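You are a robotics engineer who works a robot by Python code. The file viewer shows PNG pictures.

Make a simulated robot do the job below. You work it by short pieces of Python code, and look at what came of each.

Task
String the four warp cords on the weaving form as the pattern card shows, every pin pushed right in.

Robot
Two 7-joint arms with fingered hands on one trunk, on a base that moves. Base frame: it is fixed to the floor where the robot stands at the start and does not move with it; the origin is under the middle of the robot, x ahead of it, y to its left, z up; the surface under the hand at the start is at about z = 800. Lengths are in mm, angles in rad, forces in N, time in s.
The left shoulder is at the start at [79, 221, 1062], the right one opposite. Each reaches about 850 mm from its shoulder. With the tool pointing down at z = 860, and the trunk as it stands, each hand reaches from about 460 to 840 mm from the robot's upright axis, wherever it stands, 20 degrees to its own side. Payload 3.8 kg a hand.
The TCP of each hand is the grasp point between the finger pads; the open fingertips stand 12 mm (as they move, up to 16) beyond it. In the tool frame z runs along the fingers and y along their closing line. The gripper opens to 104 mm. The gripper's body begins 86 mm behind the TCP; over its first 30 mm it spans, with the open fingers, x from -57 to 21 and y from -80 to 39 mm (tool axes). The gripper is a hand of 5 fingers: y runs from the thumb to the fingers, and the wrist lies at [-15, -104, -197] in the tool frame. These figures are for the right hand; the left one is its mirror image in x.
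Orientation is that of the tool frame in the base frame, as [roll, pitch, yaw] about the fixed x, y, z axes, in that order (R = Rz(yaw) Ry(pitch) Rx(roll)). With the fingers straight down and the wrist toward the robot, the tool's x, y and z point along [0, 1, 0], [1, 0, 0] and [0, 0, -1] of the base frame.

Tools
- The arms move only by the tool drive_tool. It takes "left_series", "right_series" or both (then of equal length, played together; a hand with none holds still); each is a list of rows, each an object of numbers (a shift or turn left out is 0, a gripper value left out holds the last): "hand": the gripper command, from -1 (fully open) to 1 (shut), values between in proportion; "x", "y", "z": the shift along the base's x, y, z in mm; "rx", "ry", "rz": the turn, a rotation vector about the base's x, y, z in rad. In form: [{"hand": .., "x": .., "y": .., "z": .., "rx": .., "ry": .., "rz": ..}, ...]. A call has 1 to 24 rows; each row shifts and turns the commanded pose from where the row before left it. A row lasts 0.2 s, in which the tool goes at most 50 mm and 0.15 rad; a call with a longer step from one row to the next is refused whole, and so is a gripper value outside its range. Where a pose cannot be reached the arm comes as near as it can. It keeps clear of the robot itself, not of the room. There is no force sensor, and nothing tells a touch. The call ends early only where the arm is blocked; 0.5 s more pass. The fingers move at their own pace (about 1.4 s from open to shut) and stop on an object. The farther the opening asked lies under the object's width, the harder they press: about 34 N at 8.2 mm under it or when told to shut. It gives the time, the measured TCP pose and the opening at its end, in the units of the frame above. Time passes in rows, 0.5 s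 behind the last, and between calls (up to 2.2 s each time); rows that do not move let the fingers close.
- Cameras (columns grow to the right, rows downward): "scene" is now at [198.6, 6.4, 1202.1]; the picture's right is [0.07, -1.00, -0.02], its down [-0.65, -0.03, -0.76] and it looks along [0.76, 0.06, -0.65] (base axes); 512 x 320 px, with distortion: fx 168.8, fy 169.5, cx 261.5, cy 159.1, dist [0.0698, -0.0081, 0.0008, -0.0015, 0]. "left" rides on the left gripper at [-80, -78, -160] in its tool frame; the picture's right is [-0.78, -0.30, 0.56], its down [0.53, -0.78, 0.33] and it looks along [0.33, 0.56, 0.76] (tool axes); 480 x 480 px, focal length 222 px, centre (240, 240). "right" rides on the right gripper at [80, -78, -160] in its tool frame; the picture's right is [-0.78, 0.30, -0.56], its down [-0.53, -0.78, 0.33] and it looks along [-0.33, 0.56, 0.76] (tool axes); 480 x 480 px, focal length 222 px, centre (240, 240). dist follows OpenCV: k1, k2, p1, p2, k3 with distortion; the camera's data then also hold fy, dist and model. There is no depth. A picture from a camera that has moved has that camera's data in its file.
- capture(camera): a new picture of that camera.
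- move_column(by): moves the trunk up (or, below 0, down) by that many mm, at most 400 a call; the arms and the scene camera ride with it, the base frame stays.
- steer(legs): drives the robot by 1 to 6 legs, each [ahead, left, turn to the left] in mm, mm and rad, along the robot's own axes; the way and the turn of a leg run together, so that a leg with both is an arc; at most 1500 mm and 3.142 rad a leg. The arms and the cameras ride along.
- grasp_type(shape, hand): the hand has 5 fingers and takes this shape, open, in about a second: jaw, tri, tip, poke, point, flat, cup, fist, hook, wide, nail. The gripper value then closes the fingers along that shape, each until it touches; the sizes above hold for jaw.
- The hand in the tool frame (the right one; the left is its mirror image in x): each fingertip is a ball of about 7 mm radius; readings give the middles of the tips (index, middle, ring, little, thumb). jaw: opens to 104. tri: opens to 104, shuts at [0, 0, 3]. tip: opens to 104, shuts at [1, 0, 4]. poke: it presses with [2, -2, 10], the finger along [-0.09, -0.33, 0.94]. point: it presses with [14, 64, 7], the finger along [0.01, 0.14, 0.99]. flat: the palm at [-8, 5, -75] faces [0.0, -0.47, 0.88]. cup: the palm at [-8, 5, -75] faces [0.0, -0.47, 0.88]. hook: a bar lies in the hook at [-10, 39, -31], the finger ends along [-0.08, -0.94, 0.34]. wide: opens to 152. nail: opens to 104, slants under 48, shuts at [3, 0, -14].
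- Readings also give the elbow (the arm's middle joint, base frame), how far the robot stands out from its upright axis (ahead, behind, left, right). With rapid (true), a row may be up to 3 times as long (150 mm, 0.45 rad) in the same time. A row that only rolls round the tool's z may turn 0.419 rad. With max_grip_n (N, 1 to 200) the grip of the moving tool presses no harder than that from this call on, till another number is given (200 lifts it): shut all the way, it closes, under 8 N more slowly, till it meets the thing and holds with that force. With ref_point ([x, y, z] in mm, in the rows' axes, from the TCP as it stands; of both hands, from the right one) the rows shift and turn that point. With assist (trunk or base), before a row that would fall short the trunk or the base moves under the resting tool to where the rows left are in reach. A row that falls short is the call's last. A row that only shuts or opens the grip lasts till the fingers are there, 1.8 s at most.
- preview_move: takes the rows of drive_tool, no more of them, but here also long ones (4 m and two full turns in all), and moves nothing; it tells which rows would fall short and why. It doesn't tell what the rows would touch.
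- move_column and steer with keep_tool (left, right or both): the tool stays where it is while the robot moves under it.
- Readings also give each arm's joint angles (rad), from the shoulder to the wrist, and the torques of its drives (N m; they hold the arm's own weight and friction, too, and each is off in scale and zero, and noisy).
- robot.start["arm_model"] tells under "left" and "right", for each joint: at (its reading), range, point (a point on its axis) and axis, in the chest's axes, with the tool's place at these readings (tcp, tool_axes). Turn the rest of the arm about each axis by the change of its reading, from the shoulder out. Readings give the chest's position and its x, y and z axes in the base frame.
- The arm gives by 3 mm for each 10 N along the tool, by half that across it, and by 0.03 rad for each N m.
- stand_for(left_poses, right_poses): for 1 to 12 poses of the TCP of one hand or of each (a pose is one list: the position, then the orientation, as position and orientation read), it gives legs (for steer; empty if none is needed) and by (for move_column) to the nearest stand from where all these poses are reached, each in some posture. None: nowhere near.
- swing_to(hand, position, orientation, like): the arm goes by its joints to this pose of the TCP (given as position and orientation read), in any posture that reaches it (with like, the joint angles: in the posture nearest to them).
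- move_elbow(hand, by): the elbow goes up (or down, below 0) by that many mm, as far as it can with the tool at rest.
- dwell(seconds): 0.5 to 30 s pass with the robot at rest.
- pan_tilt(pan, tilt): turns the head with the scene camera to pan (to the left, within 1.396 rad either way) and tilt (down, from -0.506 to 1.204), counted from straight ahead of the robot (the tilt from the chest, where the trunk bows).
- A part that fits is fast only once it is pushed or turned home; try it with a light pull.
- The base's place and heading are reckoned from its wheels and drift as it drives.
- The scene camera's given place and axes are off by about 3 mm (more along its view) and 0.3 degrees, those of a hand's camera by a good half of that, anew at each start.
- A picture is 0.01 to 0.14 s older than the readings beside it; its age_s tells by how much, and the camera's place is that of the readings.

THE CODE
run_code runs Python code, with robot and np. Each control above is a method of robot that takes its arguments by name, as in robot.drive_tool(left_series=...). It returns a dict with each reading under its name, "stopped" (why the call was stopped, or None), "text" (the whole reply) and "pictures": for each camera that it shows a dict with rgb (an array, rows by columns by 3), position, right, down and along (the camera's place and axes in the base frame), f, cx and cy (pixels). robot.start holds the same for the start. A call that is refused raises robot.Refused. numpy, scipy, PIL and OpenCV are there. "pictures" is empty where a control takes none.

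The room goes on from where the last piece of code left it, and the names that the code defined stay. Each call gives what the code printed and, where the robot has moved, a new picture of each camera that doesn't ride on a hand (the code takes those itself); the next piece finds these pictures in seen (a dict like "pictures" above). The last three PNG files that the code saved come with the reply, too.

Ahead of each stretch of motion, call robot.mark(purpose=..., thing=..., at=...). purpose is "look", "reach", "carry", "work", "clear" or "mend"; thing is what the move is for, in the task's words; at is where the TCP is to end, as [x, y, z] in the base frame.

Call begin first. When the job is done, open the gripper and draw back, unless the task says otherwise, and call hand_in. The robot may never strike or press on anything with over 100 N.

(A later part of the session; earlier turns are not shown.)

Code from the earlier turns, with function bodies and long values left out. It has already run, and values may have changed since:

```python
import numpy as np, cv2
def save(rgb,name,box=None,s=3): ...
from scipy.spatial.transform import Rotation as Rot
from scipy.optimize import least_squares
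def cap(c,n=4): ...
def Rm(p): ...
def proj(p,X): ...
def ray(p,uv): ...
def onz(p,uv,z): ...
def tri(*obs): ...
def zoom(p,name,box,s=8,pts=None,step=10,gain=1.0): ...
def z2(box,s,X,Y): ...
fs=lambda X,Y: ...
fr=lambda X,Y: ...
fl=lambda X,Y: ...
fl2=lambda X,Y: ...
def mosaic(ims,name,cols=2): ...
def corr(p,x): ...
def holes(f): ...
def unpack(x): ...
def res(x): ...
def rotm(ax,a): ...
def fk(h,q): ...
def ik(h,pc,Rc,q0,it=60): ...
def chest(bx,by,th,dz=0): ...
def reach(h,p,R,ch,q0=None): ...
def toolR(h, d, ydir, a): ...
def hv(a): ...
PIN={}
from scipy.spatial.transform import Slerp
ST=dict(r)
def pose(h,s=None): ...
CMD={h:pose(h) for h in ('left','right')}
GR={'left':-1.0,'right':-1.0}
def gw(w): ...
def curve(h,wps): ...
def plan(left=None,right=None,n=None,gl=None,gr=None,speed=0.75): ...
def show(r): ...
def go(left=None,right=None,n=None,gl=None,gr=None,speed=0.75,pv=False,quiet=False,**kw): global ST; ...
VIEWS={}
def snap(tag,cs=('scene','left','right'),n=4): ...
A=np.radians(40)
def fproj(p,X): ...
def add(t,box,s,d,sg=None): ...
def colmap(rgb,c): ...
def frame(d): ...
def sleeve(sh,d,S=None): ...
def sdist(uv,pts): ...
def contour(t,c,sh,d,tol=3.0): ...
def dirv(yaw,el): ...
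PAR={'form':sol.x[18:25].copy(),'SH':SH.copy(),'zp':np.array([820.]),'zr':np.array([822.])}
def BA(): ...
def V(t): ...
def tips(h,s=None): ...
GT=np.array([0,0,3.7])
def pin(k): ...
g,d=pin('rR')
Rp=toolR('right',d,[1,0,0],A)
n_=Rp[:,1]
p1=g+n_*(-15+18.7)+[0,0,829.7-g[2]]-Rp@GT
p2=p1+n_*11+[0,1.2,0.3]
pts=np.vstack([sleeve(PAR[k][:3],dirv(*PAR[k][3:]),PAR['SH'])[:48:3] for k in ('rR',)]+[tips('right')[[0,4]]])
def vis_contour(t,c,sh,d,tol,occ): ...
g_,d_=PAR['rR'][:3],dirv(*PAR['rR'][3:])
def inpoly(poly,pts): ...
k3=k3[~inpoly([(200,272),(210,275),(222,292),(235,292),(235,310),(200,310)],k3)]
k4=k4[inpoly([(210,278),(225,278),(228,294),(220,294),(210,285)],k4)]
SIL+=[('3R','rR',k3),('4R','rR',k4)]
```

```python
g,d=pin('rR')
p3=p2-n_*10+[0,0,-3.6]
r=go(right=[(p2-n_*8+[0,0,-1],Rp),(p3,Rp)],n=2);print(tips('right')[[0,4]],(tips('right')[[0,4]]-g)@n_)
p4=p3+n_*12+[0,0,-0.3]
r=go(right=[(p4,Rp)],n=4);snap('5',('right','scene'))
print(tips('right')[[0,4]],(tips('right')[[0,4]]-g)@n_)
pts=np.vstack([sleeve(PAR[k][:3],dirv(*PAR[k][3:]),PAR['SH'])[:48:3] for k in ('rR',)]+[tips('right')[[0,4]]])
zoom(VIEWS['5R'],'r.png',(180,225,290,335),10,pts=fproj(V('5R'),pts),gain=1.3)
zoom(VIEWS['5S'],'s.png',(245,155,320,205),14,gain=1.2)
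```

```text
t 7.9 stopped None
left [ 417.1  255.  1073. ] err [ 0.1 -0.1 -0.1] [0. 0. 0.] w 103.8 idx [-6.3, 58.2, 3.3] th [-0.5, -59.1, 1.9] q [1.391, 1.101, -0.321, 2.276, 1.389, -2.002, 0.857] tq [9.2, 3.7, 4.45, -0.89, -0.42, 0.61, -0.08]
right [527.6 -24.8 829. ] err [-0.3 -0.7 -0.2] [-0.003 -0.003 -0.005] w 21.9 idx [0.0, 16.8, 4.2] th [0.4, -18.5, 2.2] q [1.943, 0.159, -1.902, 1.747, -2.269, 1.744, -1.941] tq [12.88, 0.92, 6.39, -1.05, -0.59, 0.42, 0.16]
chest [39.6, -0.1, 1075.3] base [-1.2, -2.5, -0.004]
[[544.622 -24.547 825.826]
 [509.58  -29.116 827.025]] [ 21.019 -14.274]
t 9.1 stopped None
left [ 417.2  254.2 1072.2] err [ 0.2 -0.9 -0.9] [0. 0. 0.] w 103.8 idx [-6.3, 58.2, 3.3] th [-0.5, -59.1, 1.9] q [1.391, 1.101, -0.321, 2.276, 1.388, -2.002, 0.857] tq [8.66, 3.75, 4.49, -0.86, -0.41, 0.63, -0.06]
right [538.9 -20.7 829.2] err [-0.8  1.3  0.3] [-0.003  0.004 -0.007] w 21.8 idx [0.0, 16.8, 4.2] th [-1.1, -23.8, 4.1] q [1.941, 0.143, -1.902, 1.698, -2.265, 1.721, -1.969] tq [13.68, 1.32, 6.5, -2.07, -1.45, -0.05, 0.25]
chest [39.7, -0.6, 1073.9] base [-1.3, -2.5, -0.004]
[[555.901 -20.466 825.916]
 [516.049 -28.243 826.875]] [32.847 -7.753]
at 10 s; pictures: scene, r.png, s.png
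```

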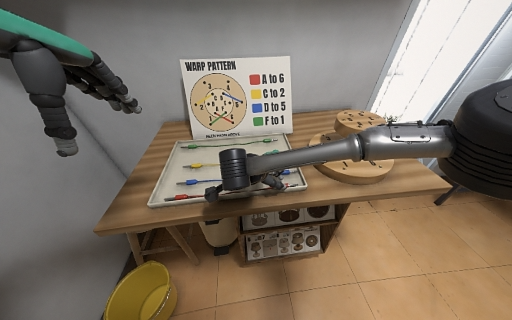

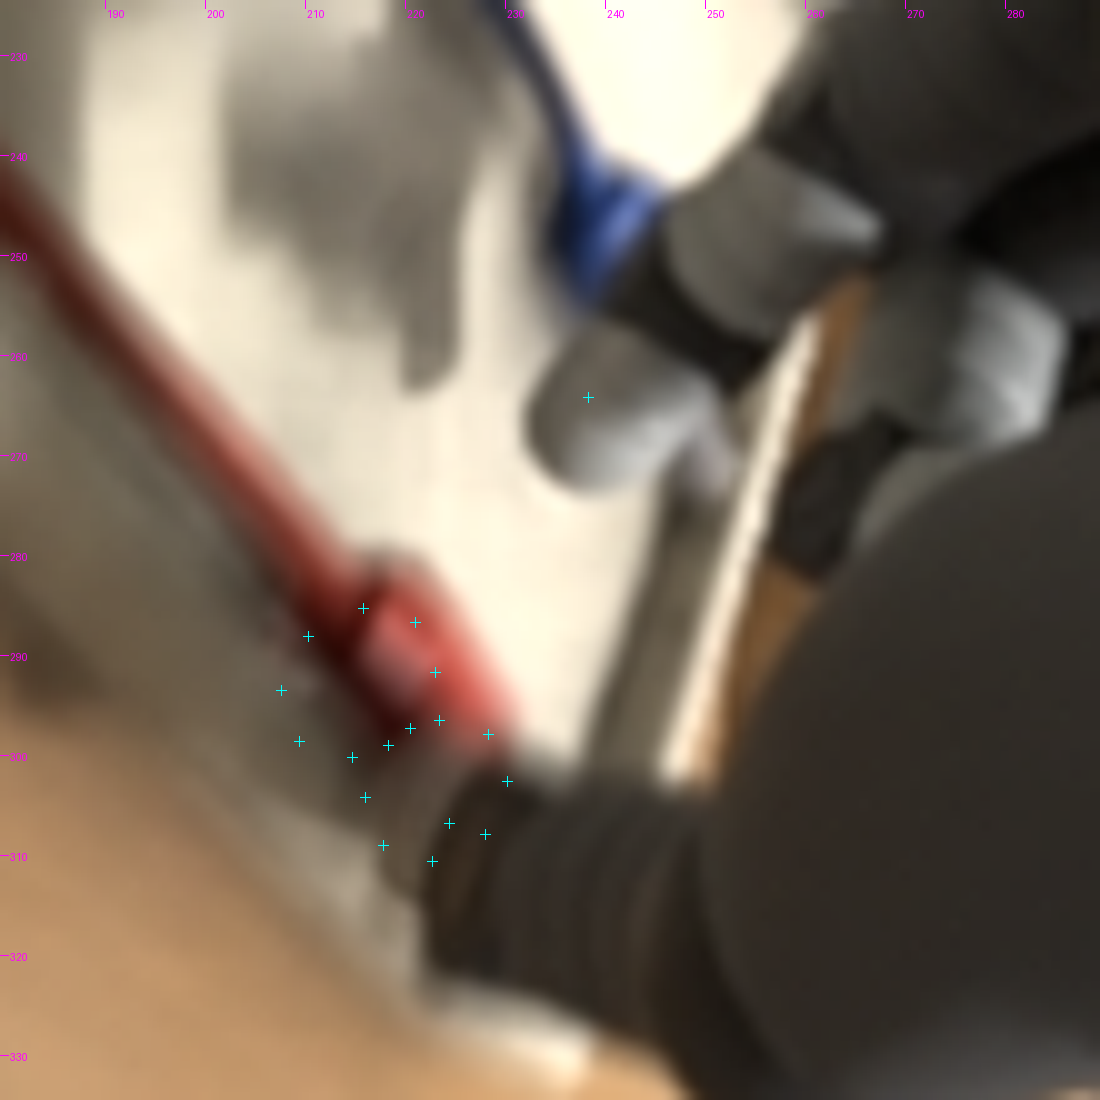

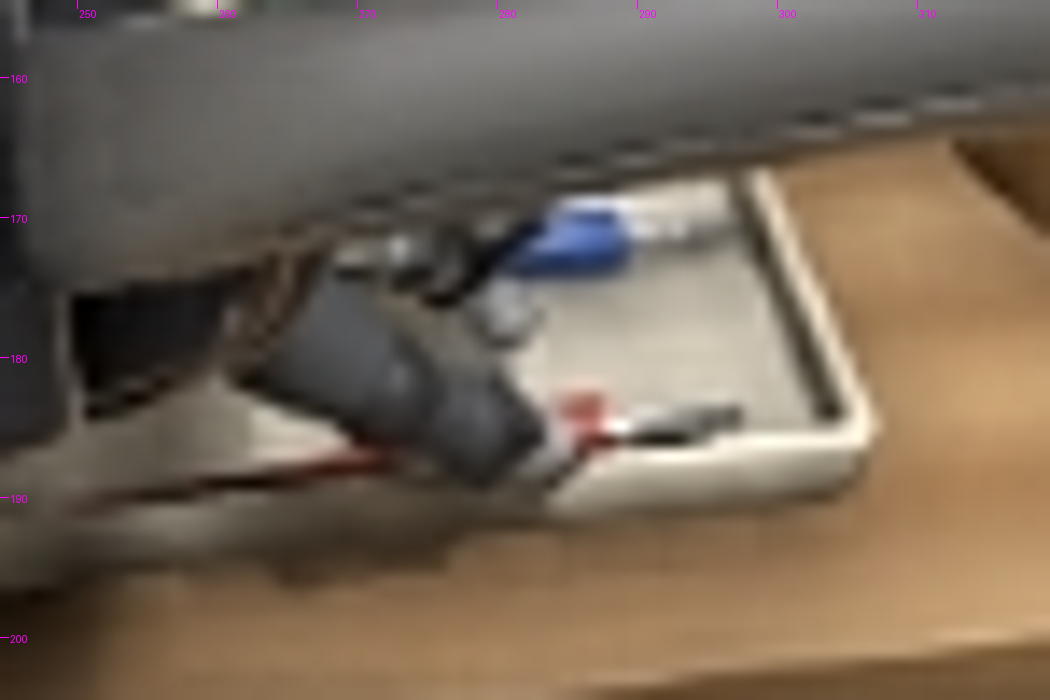

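```python
rr=robot.capture(camera='right');print(rr.keys())
snap('5',n=8)
print(VIEWS['5R']['position'],VIEWS['4R']['position'])
zoom(VIEWS['5R'],'r.png',(170,235,280,345),10,gain=1.6)
zoom(VIEWS['5S'],'s.png',(140,130,320,215),8,gain=1.2,pts=fproj(V('5S'),np.array([PAR[k][:3] for k in list(PIN)+['tFR','tFL','tBR']])))
zoom(VIEWS['5L'],'l.png',(210,70,480,330),4,gain=1.2,pts=fproj(V('5L'),np.array([PAR[k][:3] for k in list(PIN)+['tFR','tFL','tBR','cBR']])))
```

```text
dict_keys(['stopped', 'text', 'taken', 'pictures'])
[433.4 126.  900.2] [431.5 126.  902.2]
at 10 s; pictures: r.png, s.png, l.png
```

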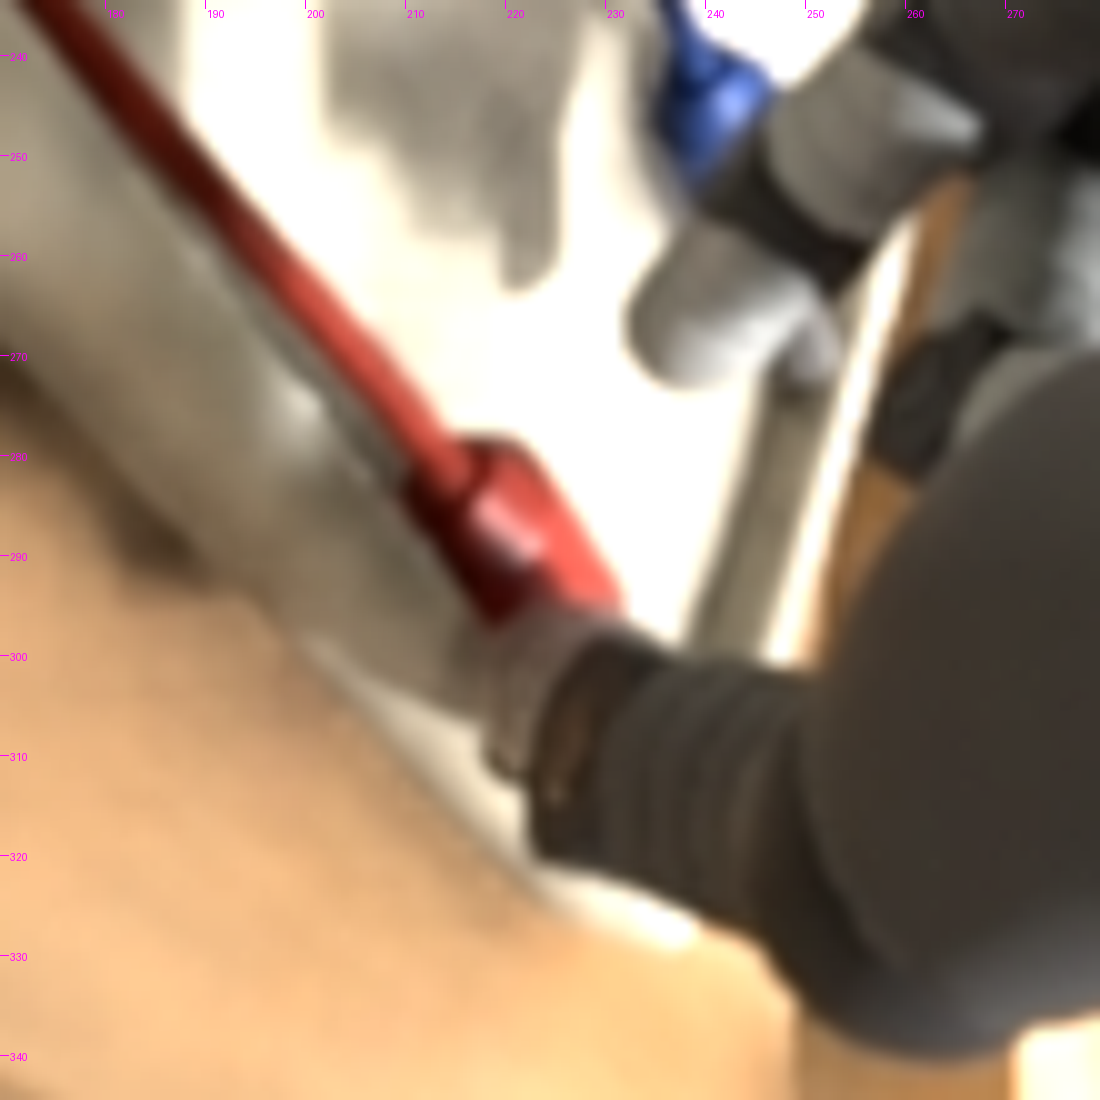

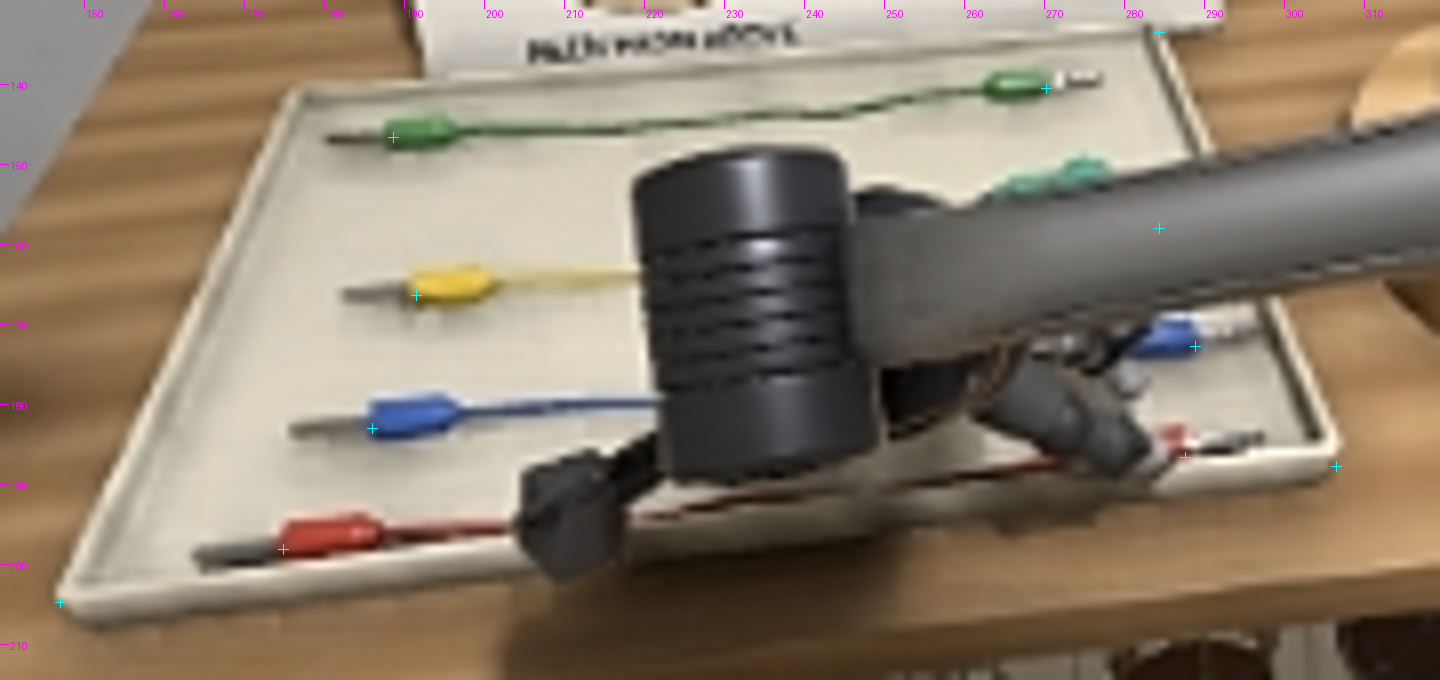

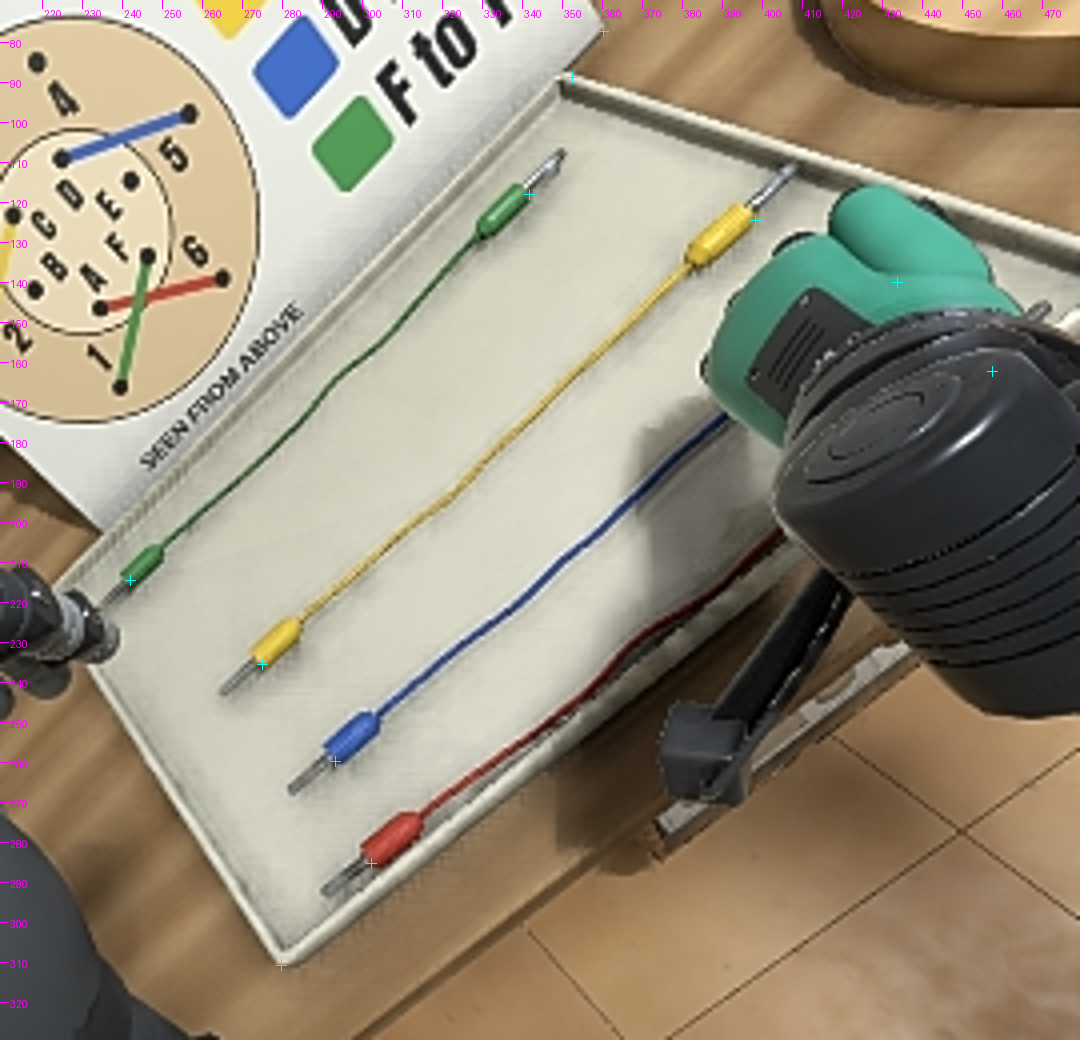

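```python
SH=PAR['SH'].copy();SH[3]=0.01
PN={k:PAR[k].copy() for k in PIN}
def fitpin(k,items,z=817.7,tipobs=(),w0=0.01):
    x0=PN[k].copy()
    def f(x):
        d=dirv(x[3],x[4]);r=[[(x[2]-z)/0.3,x[4]/0.01],(x-x0)*w0]
        for t,pts in items:r.append(sdist(fproj(V(t),sleeve(x[:3],d)),pts)/0.8)
        for t,uv in tipobs:r.append((fproj(V(t),x[:3]+d*SH[4])[0]-uv)/0.5)
        return np.concatenate(r)
    s=least_squares(f,x0,x_scale=[1,1,1,.03,.03],loss='soft_l1');PN[k]=s.x
    print(k,s.x,'moved',(s.x-x0),'rms',np.sqrt(np.mean(s.fun**2)).round(2))
def autopin(k,ts,tol=4,it=2):
    for i in range(it):fitpin(k,[(t,contour(t,k[0],PN[k][:3],dirv(*PN[k][3:]),tol if i==0 else 2.5)) for t in ts])
for k in ('rL','bL','yL','gL'):autopin(k,['5L','5S'])
for k in ('yR','gR'):autopin(k,['5L','5R'])
PN['rR'][:3]+=n_*8;PN['bR'][:3]+=n_*8
k5=contour('5R','r',PN['rR'][:3],dirv(*PN['rR'][3:]),3);k5=k5[~inpoly([(200,280),(211,282),(219,294),(224,293),(233,295),(235,310),(200,310)],k5)]
fitpin('rR',[('5R',k5)],tipobs=[('5S',z2((140,130),8,1265,436)),('5L',z2((210,70),4,1050,303))])
def pin(k):
    d=dirv(PN[k][3],0);return PN[k][:3]-d*14,d
pts=np.vstack([sleeve(PN[k][:3],dirv(*PN[k][3:]))[:48:3] for k in ('rR','bR')])
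zoom(VIEWS['5R'],'r.png',(170,235,280,345),8,gain=1.4,pts=fproj(V('5R'),pts))
g,d=pin('rR');print((tips('right')[[0,4]]-g)@n_)
```

```text
rL [474.225 267.339 817.712   1.74    0.003] moved [ 3.392 -1.541 -0.104  0.01   0.005] rms 0.87
rL [474.239 267.232 817.73    1.745   0.002] moved [ 0.014 -0.107  0.018  0.005 -0.001] rms 0.79
bL [529.609 261.185 817.731   1.755   0.001] moved [ 3.878 -0.495 -0.037 -0.002  0.001] rms 0.77
bL [529.395 261.406 817.719   1.772   0.   ] moved [-0.215  0.221 -0.012  0.017 -0.   ] rms 0.61
yL [602.473 272.438 817.703   1.752   0.001] moved [ 4.823 -0.581 -0.089  0.003  0.001] rms 1.18
yL [602.376 272.726 817.708   1.768   0.   ] moved [-0.097  0.288  0.005  0.015 -0.001] rms 1.05
gL [708.299 324.735 817.733   1.744   0.001] moved [ 2.08  -1.472 -0.055  0.015  0.004] rms 1.34
gL [708.118 325.858 817.726   1.754   0.001] moved [-0.181  1.123 -0.007  0.009 -0.   ] rms 1.16
yR [662.898 -36.376 817.727  -1.353   0.017] moved [ 7.413  1.145 -0.237  0.032  0.008] rms 0.63
yR [662.463 -36.154 817.731  -1.39    0.022] moved [-0.434  0.222  0.004 -0.037  0.005] rms 0.73
gR [767.438  17.848 817.661  -1.363  -0.004] moved [4.968 2.536 0.002 0.005 0.013] rms 0.65
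gR [767.432  17.93  817.617  -1.374   0.001] moved [-0.006  0.082 -0.044 -0.011  0.005] rms 0.55
rR [532.74  -41.527 817.542  -1.419   0.026] moved [-1.535 -0.866 -0.143 -0.025  0.022] rms 1.08
[ 26.17  -14.431]
at 10 s; pictures: r.png
```

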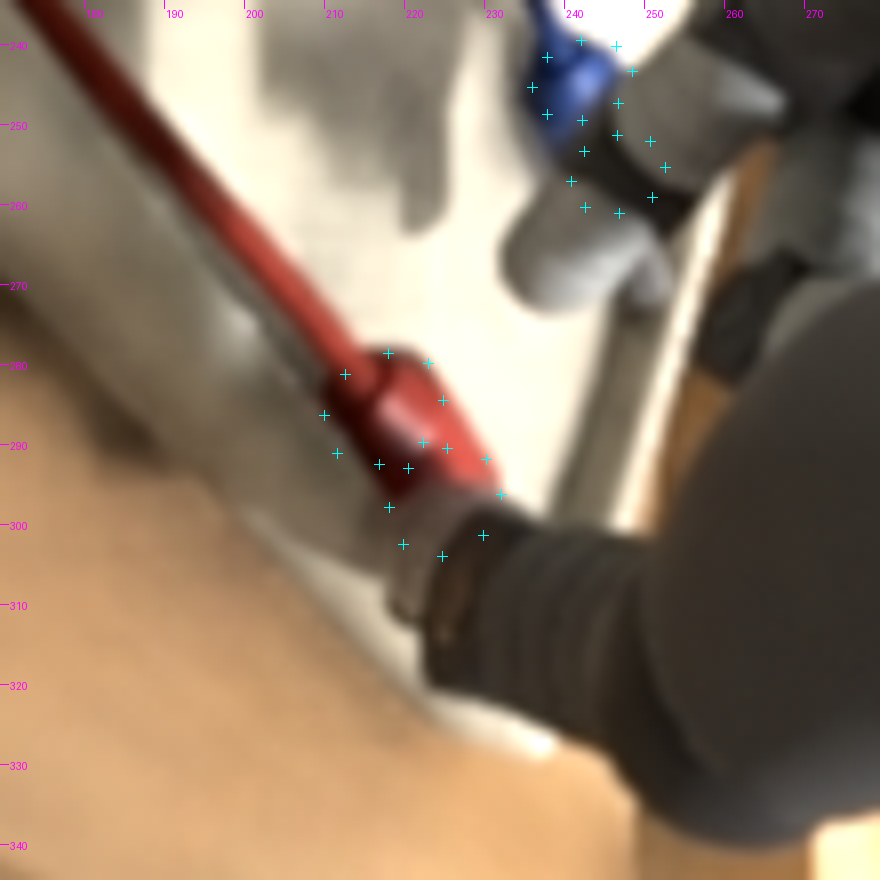

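```python
robot.mark(purpose='reach',thing='red warp cord, right pin',at=[532,-25,826])
Rp=toolR('right',d,[1,0,0],A);n_=Rp[:,1]
wv=np.cross([0,0,1],n_);Rt=Rot.from_rotvec(wv*np.radians(16)).as_matrix()@Rp
p5=g+n_*1.9+[0,0,823.9-g[2]]-Rt@GT
r=go(right=[(CMD['right'][0]*0.4+p5*0.6+[0,0,3],Slerp([0,1],Rot.from_matrix([Rp,Rt]))(0.6).as_matrix()),(p5,Rt)],gr=gw(16),n=4)
print(tips('right')[[0,4]],(tips('right')[[0,4]]-g)@n_)
snap('6',('right',))
def grip(h,val,**kw):
    global ST
    r=robot.drive_tool(**{h+'_series':[{'hand':float(val)}]},**kw);ST=r;GR[h]=val;show(r);return r
r=grip('right',1,max_grip_n=6)
print(tips('right')[[0,4]],(tips('right')[[0,4]]-g)@n_)
snap('7',('right','scene'))
mosaic([zoom(VIEWS[t],None,(190,240,270,330),9,gain=1.4) for t in ('6R','7R')],'r.png')
zoom(VIEWS['7S'],'s.png',(245,155,320,205),14,gain=1.2)
```

```text
t 11.3 stopped None
left [ 417.7  254.6 1071.3] err [ 0.7 -0.5 -1.8] [0. 0. 0.] w 103.8 idx [-6.3, 58.2, 3.3] th [-0.5, -59.1, 1.9] q [1.391, 1.101, -0.321, 2.276, 1.388, -2.002, 0.857] tq [9.45, 3.86, 4.55, -1.02, -0.37, 0.55, -0.07]
right [532.7 -22.9 826.9] err [-0.2  2.   0.3] [ 0.002 -0.001  0.001] w 14.6 idx [0.9, 8.7, 1.9] th [0.2, -6.8, -0.6] q [1.916, 0.113, -1.834, 1.524, -2.053, 1.723, -2.21] tq [12.63, 0.28, 5.76, -0.81, -0.16, 0.46, 0.13]
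chest [40.1, -0.1, 1072.9] base [-1.1, -2.4, -0.004]
[[540.498 -22.225 822.56 ]
 [526.245 -23.357 829.082]] [10.596 -3.664]
t 11.6 stopped None
left [ 417.5  254.6 1071.5] err [ 0.5 -0.5 -1.6] [0.    0.    0.002] w 103.8 idx [-6.3, 58.2, 3.3] th [-0.5, -59.1, 1.9] q [1.391, 1.101, -0.321, 2.276, 1.389, -2.002, 0.857] tq [9.06, 3.57, 4.42, -1.02, -0.44, 0.63, -0.09]
right [532.5 -22.8 827. ] err [-0.4  2.1  0.4] [ 0.002 -0.001  0.001] w 13.3 idx [0.9, 8.7, 1.9] th [-0.5, -7.2, 1.3] q [1.916, 0.113, -1.834, 1.524, -2.053, 1.723, -2.21] tq [12.43, 0.99, 5.54, -0.83, -0.1, 0.34, 0.2]
chest [39.9, -0.1, 1073.0] base [-1.2, -2.5, -0.004]
[[540.298 -22.125 822.66 ]
 [525.661 -25.093 828.322]] [10.414 -4.504]
at 12 s; pictures: scene, r.png, s.png
```

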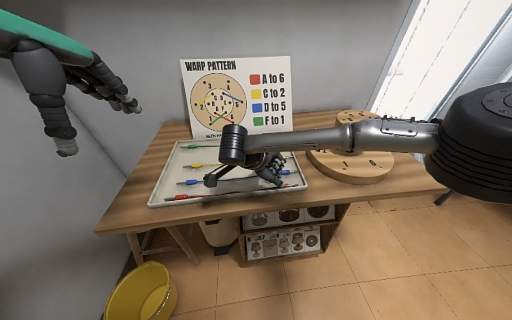

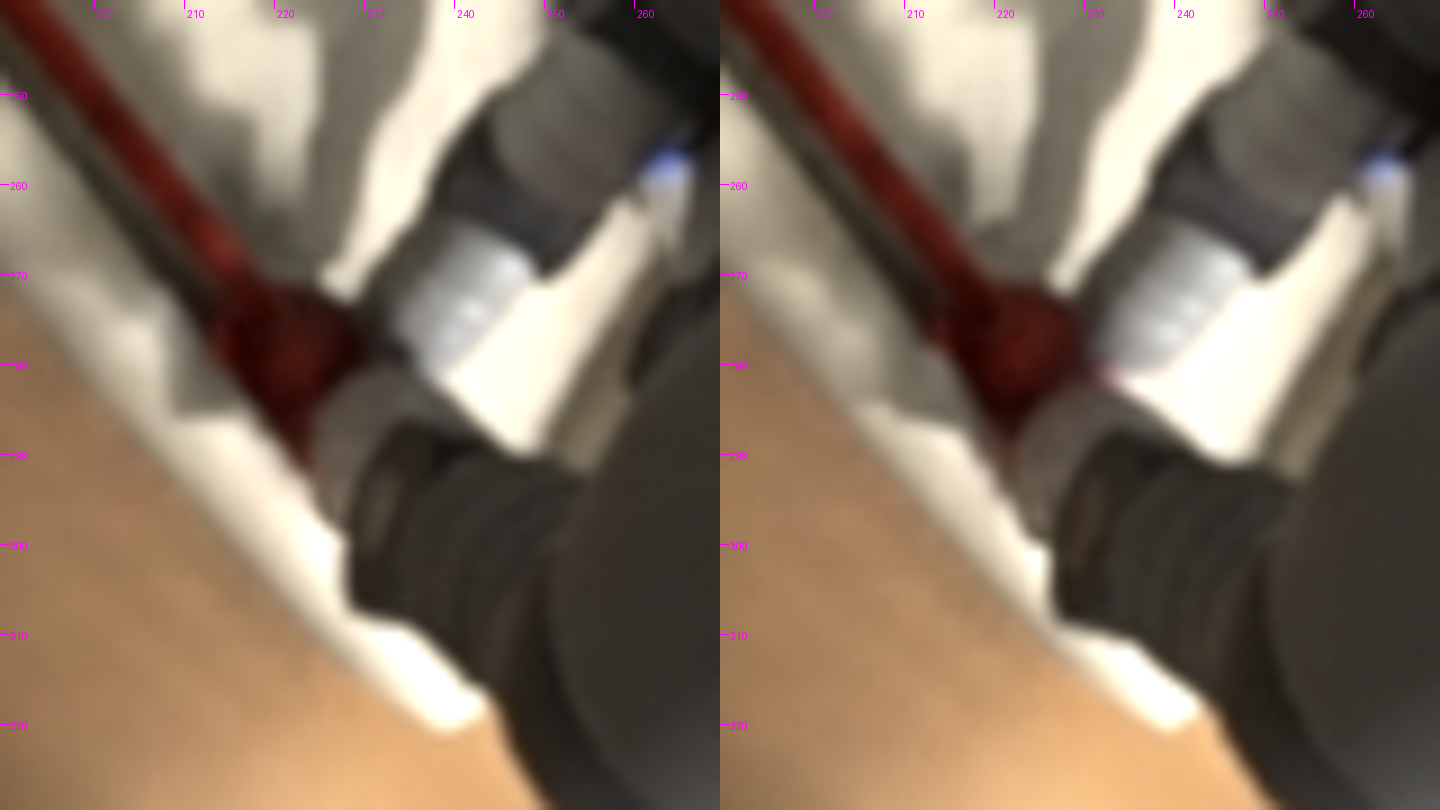

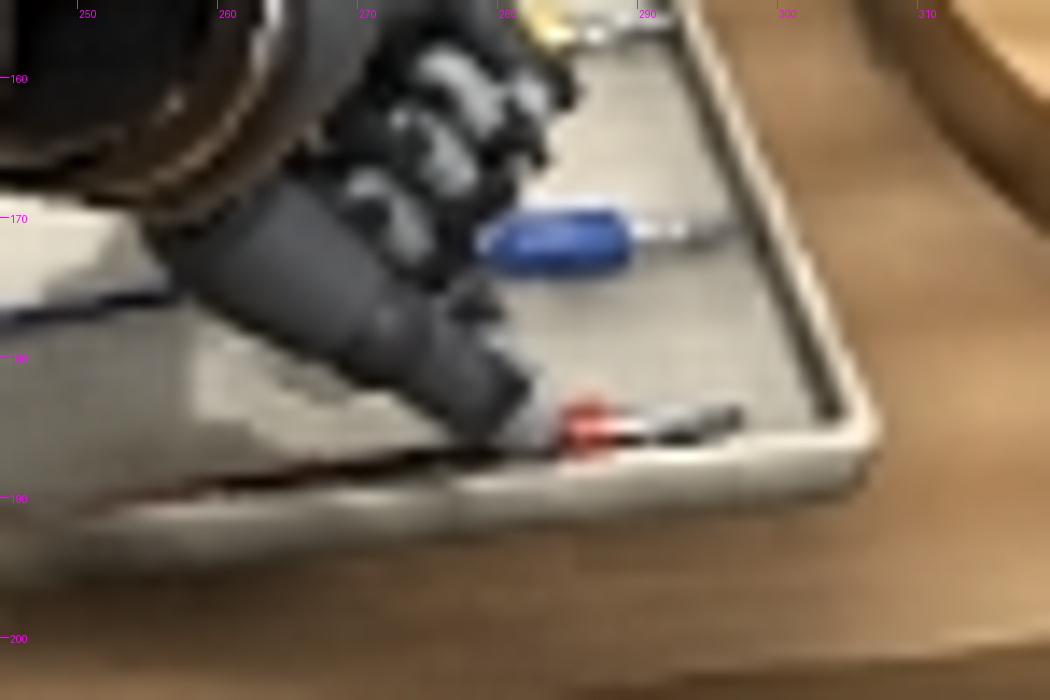

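```python
robot.mark(purpose='work',thing='red warp cord, right pin: draw it off the tray rim',at=[550,-22,828])
p6=p5+n_*16+[0,0,2]
r=go(right=[(p5+n_*2+[0,0,1.5],Rt),(p6,Rt)],n=4)
print(tips('right')[[0,4]],(tips('right')[[0,4]]-g)@n_)
snap('8',('right','scene'))
zoom(VIEWS['8R'],'r.png',(170,235,280,345),8,gain=1.4)
zoom(VIEWS['8S'],'s.png',(245,155,320,205),14,gain=1.2)
```

```text
t 12.9 stopped None
left [ 417.2  253.9 1071.2] err [ 0.2 -1.2 -1.9] [0. 0. 0.] w 103.8 idx [-6.3, 58.2, 3.3] th [-0.5, -59.1, 1.9] q [1.391, 1.101, -0.321, 2.276, 1.389, -2.002, 0.857] tq [8.79, 3.91, 4.56, -0.96, -0.4, 0.62, -0.09]
right [547.5 -21.2 828.6] err [-1.2  1.3 -0. ] [-0.     0.001 -0.003] w 7.2 idx [2.3, 6.0, 2.2] th [-2.3, -6.8, 2.2] q [1.915, 0.093, -1.836, 1.45, -2.053, 1.7, -2.255] tq [13.27, 0.8, 5.39, -1.55, -0.64, 0.11, 0.21]
chest [40.1, 0.2, 1075.2] base [-1.2, -2.5, -0.004]
[[552.285 -20.131 823.9  ]
 [541.453 -25.319 830.283]] [22.564 11.07 ]
at 14 s; pictures: scene, r.png, s.png
```

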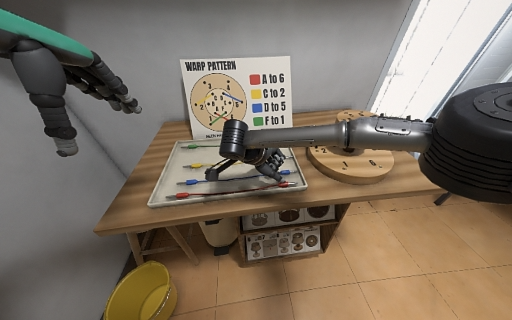

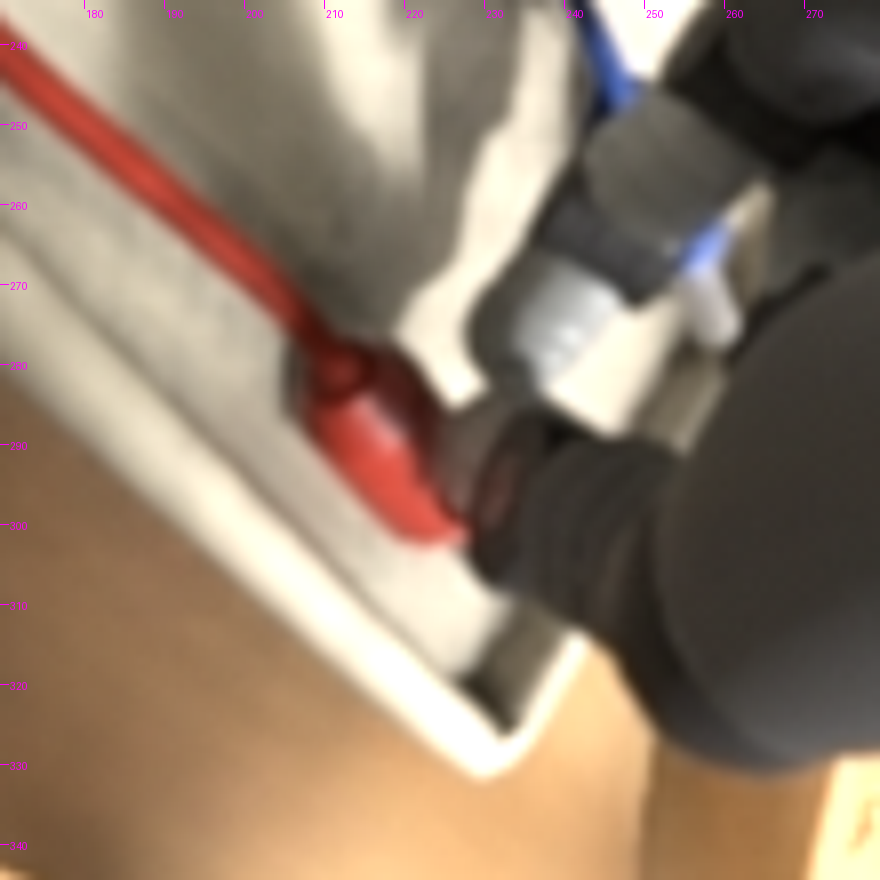

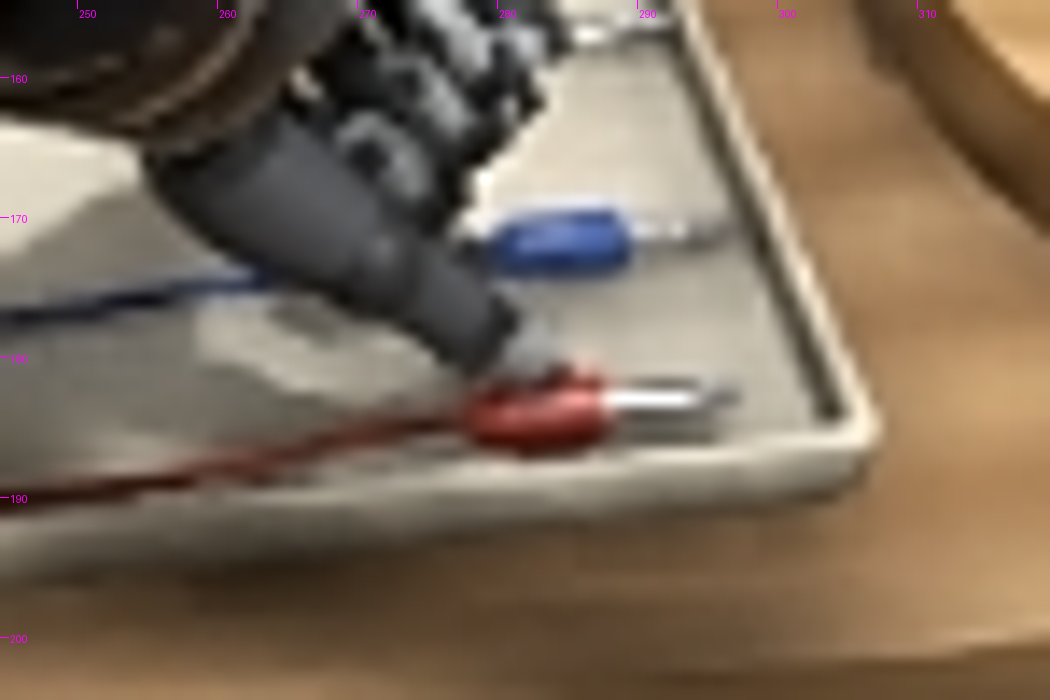

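```python
old=PN['rR'].copy();PN['rR'][:3]+=n_*7
k8=contour('8R','r',PN['rR'][:3],dirv(*PN['rR'][3:]),4);k8=k8[~inpoly([(200,270),(230,270),(235,303),(226,303),(221,296),(210,287),(200,287)],k8)]
k8s=contour('8S','r',PN['rR'][:3],dirv(*PN['rR'][3:]),3);k8s=k8s[~inpoly([(277,178),(286,178),(286,183),(277,183)],k8s)]
k8b=np.array([z2((170,235),8,*a) for a in [(385,345),(410,365),(430,405)]])
fitpin('rR',[('8R',np.vstack([k8,k8b])),('8S',k8s)],tipobs=[('8S',z2((245,155),14,738,394))])
print((PN['rR']-old)[:3]@n_)
pts=np.vstack([sleeve(PN[k][:3],dirv(*PN[k][3:]))[:48:3] for k in ('rR',)])
zoom(VIEWS['8R'],'r.png',(170,235,280,345),8,gain=1.4,pts=fproj(V('8R'),pts))
g,d=pin('rR');print(g,(tips('right')[[0,4]]-g)@n_)
for a in [(100,535),(300,660),(470,742)]:print('rim inner crest',(onz(V('8R'),z2((170,235),8,*a),819)-g)@n_)
for a in [(200,510),(300,590),(470,715)]:print('rim inner',(onz(V('8R'),z2((170,235),8,*a),819)-g)@n_)
```

```text
rR [538.232 -40.17  817.561  -1.408   0.007] moved [-1.427  0.295  0.019  0.011 -0.019] rms 1.16
5.634115925422854
[535.96  -26.356 817.561] [17.08   5.587]
rim inner crest -28.1745500904099
rim inner crest -23.28094598764843
rim inner crest -15.063752443782793
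rim inner -20.407229583123446
rim inner -18.402891904757524
rim inner -12.843397711345698
at 14 s; pictures: r.png
```

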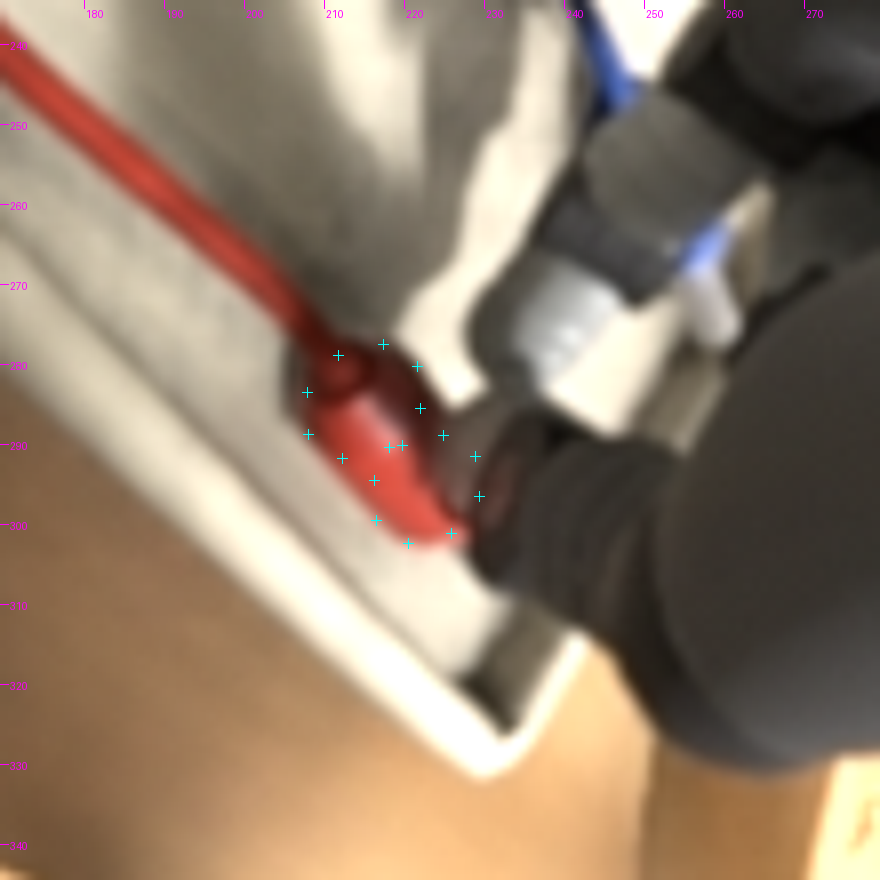

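```python
Rp=toolR('right',dirv(-1.39,0),[1,0,0],A);n_=Rp[:,1]
TH22=np.array([0.2,-19.2,3.1])
def thumb_at(n,z):return g+n_*n+[0,0,z-g[2]]-Rp@TH22
r=go(right=[(CMD['right'][0]+[0,0,7],Slerp([0,1],Rot.from_matrix([Rt,Rp]))(0.3).as_matrix()),(thumb_at(-6.5,834),Rp)],gr=gw(22),n=5)
r=go(right=[(thumb_at(-6.5,828.2),Rp)],n=2)
print(tips('right')[[0,4]],(tips('right')[[0,4]]-g)@n_)
snap('9',('right','scene'))
pts=np.vstack([sleeve(PN[k][:3],dirv(*PN[k][3:]))[:48:3] for k in ('rR',)])
zoom(VIEWS['9R'],'r.png',(170,235,280,345),8,gain=1.4,pts=fproj(V('9R'),pts))
zoom(VIEWS['9S'],'s.png',(245,155,320,205),14,gain=1.2)
```

```text
t 17.3 stopped None
left [ 417.6  253.7 1071.1] err [ 0.6 -1.4 -2. ] [0. 0. 0.] w 103.8 idx [-6.3, 58.2, 3.3] th [-0.5, -59.1, 1.9] q [1.391, 1.101, -0.321, 2.276, 1.389, -2.002, 0.857] tq [9.06, 3.61, 4.35, -0.98, -0.44, 0.63, -0.08]
right [545.9 -21.4 835.8] err [-2.2  0.9 -0.7] [ 0.001 -0.003 -0.002] w 20.4 idx [0.2, 17.7, 4.1] th [0.6, -18.9, 2.7] q [1.96, 0.147, -1.906, 1.682, -2.26, 1.7, -1.984] tq [13.76, 1.17, 6.91, -1.51, -0.99, 0.4, 0.18]
chest [40.6, -0.0, 1075.1] base [-1.2, -2.5, -0.004]
t 18.1 stopped None
left [ 417.4  253.7 1071.2] err [ 0.4 -1.4 -1.9] [0. 0. 0.] w 103.8 idx [-6.3, 58.2, 3.3] th [-0.5, -59.1, 1.9] q [1.391, 1.101, -0.321, 2.276, 1.389, -2.002, 0.857] tq [8.69, 4.1, 4.65, -0.92, -0.43, 0.63, -0.07]
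right [547.3 -21.6 830.7] err [-0.8  0.7 -0. ] [ 0.    -0.002 -0.001] w 20.8 idx [0.2, 17.7, 4.1] th [-0.9, -18.5, 2.8] q [1.951, 0.141, -1.913, 1.679, -2.265, 1.696, -1.979] tq [12.62, 1.33, 5.94, -1.37, -0.72, 0.19, 0.16]
chest [40.4, 0.1, 1075.2] base [-1.2, -2.5, -0.004]
[[565.165 -20.874 827.466]
 [529.547 -27.358 829.097]] [29.715 -6.489]
at 18 s; pictures: scene, r.png, s.png
```

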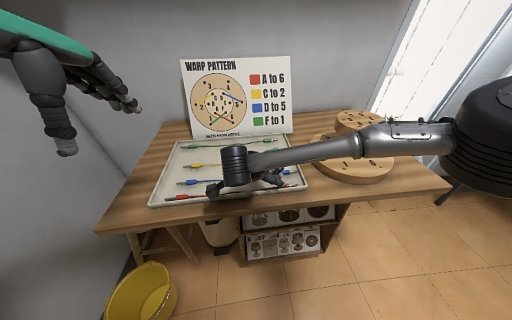

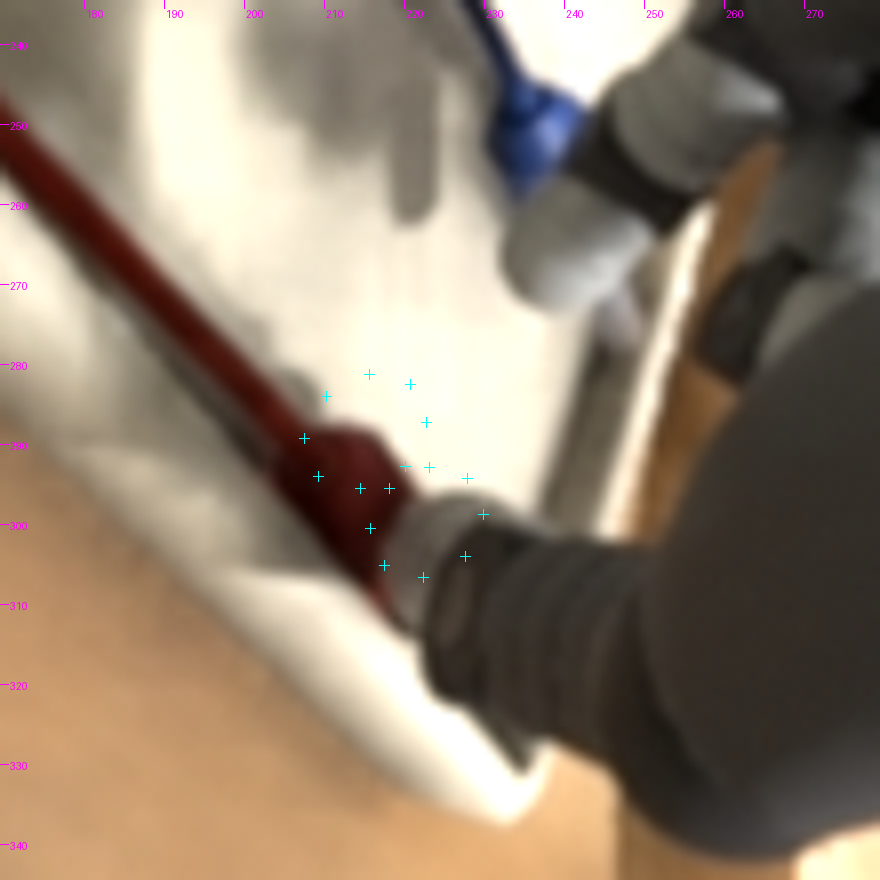

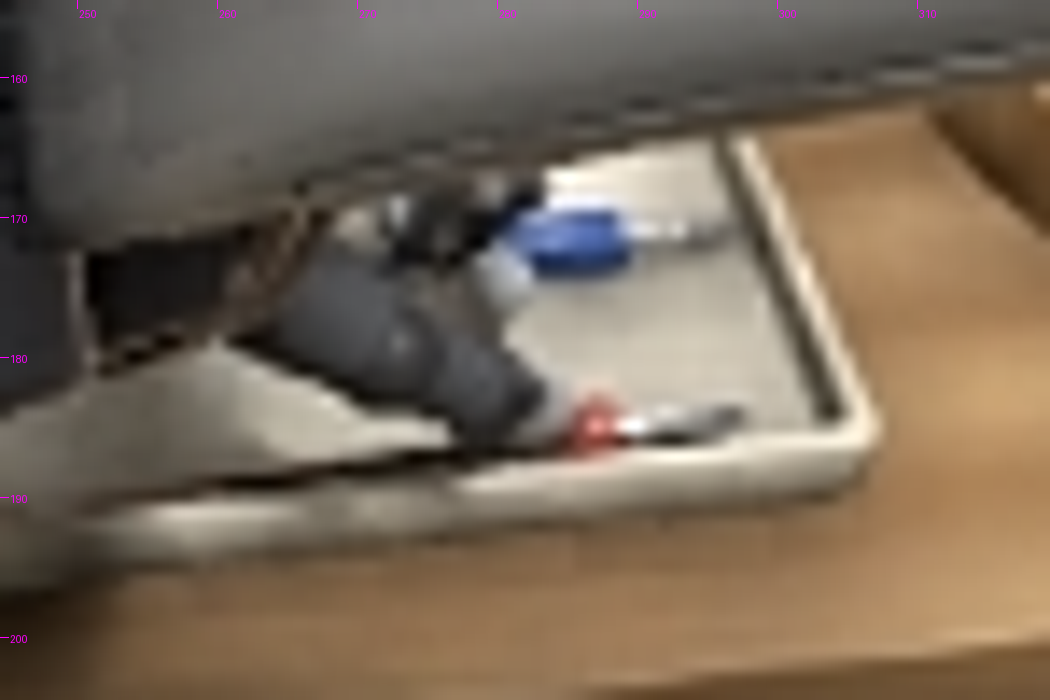

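```python
PN['rR']=old.copy();PN['rR'][3]=-1.40;g,d=pin('rR');print(g)
robot.mark(purpose='mend',thing='red warp cord, right pin',at=[532,-26,824])
wv=np.cross([0,0,1],n_);Rt=Rot.from_rotvec(wv*np.radians(15)).as_matrix()@Rp
G2=np.array([0,0,3.0])
p5=g+n_*1.0+[0,0,821.6-g[2]]-Rt@G2
r=go(right=[(CMD['right'][0]+[-5,-1,4],Slerp([0,1],Rot.from_matrix([Rp,Rt]))(0.3).as_matrix()),(p5+[0,0,7],Rt),(p5+[0,0,1.2],Rt)],n=6)
print(tips('right')[[0,4]],(tips('right')[[0,4]]-g)@n_)
snap('10',('right','scene'))
pts=np.vstack([sleeve(PN[k][:3],dirv(*PN[k][3:]))[:48:3] for k in ('rR',)])
zoom(VIEWS['10R'],'r.png',(170,235,280,345),8,gain=1.4,pts=fproj(V('10R'),pts))
zoom(VIEWS['10S'],'s.png',(245,155,320,205),14,gain=1.2)
```

```text
[530.361 -27.731 817.542]
t 19.6 stopped None
left [ 417.7  253.8 1071.1] err [ 0.7 -1.3 -2. ] [0. 0. 0.] w 103.8 idx [-6.3, 58.2, 3.3] th [-0.5, -59.1, 1.9] q [1.391, 1.101, -0.321, 2.276, 1.389, -2.002, 0.857] tq [8.72, 3.82, 4.39, -0.81, -0.4, 0.67, -0.08]
right [531.3 -24.7 824.4] err [-0.3  0.8 -0.6] [ 0.001 -0.003 -0.   ] w 21.6 idx [0.2, 17.3, 4.2] th [-0.4, -19.4, 2.9] q [1.927, 0.127, -1.857, 1.562, -2.068, 1.7, -2.194] tq [12.92, -0.06, 6.78, -1.29, -0.52, 0.19, 0.12]
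chest [40.6, 0.1, 1075.2] base [-1.2, -2.5, -0.004]
[[547.366 -24.348 816.737]
 [512.748 -30.299 827.465]] [ 17.337 -17.788]
at 20 s; pictures: scene, r.png, s.png
```

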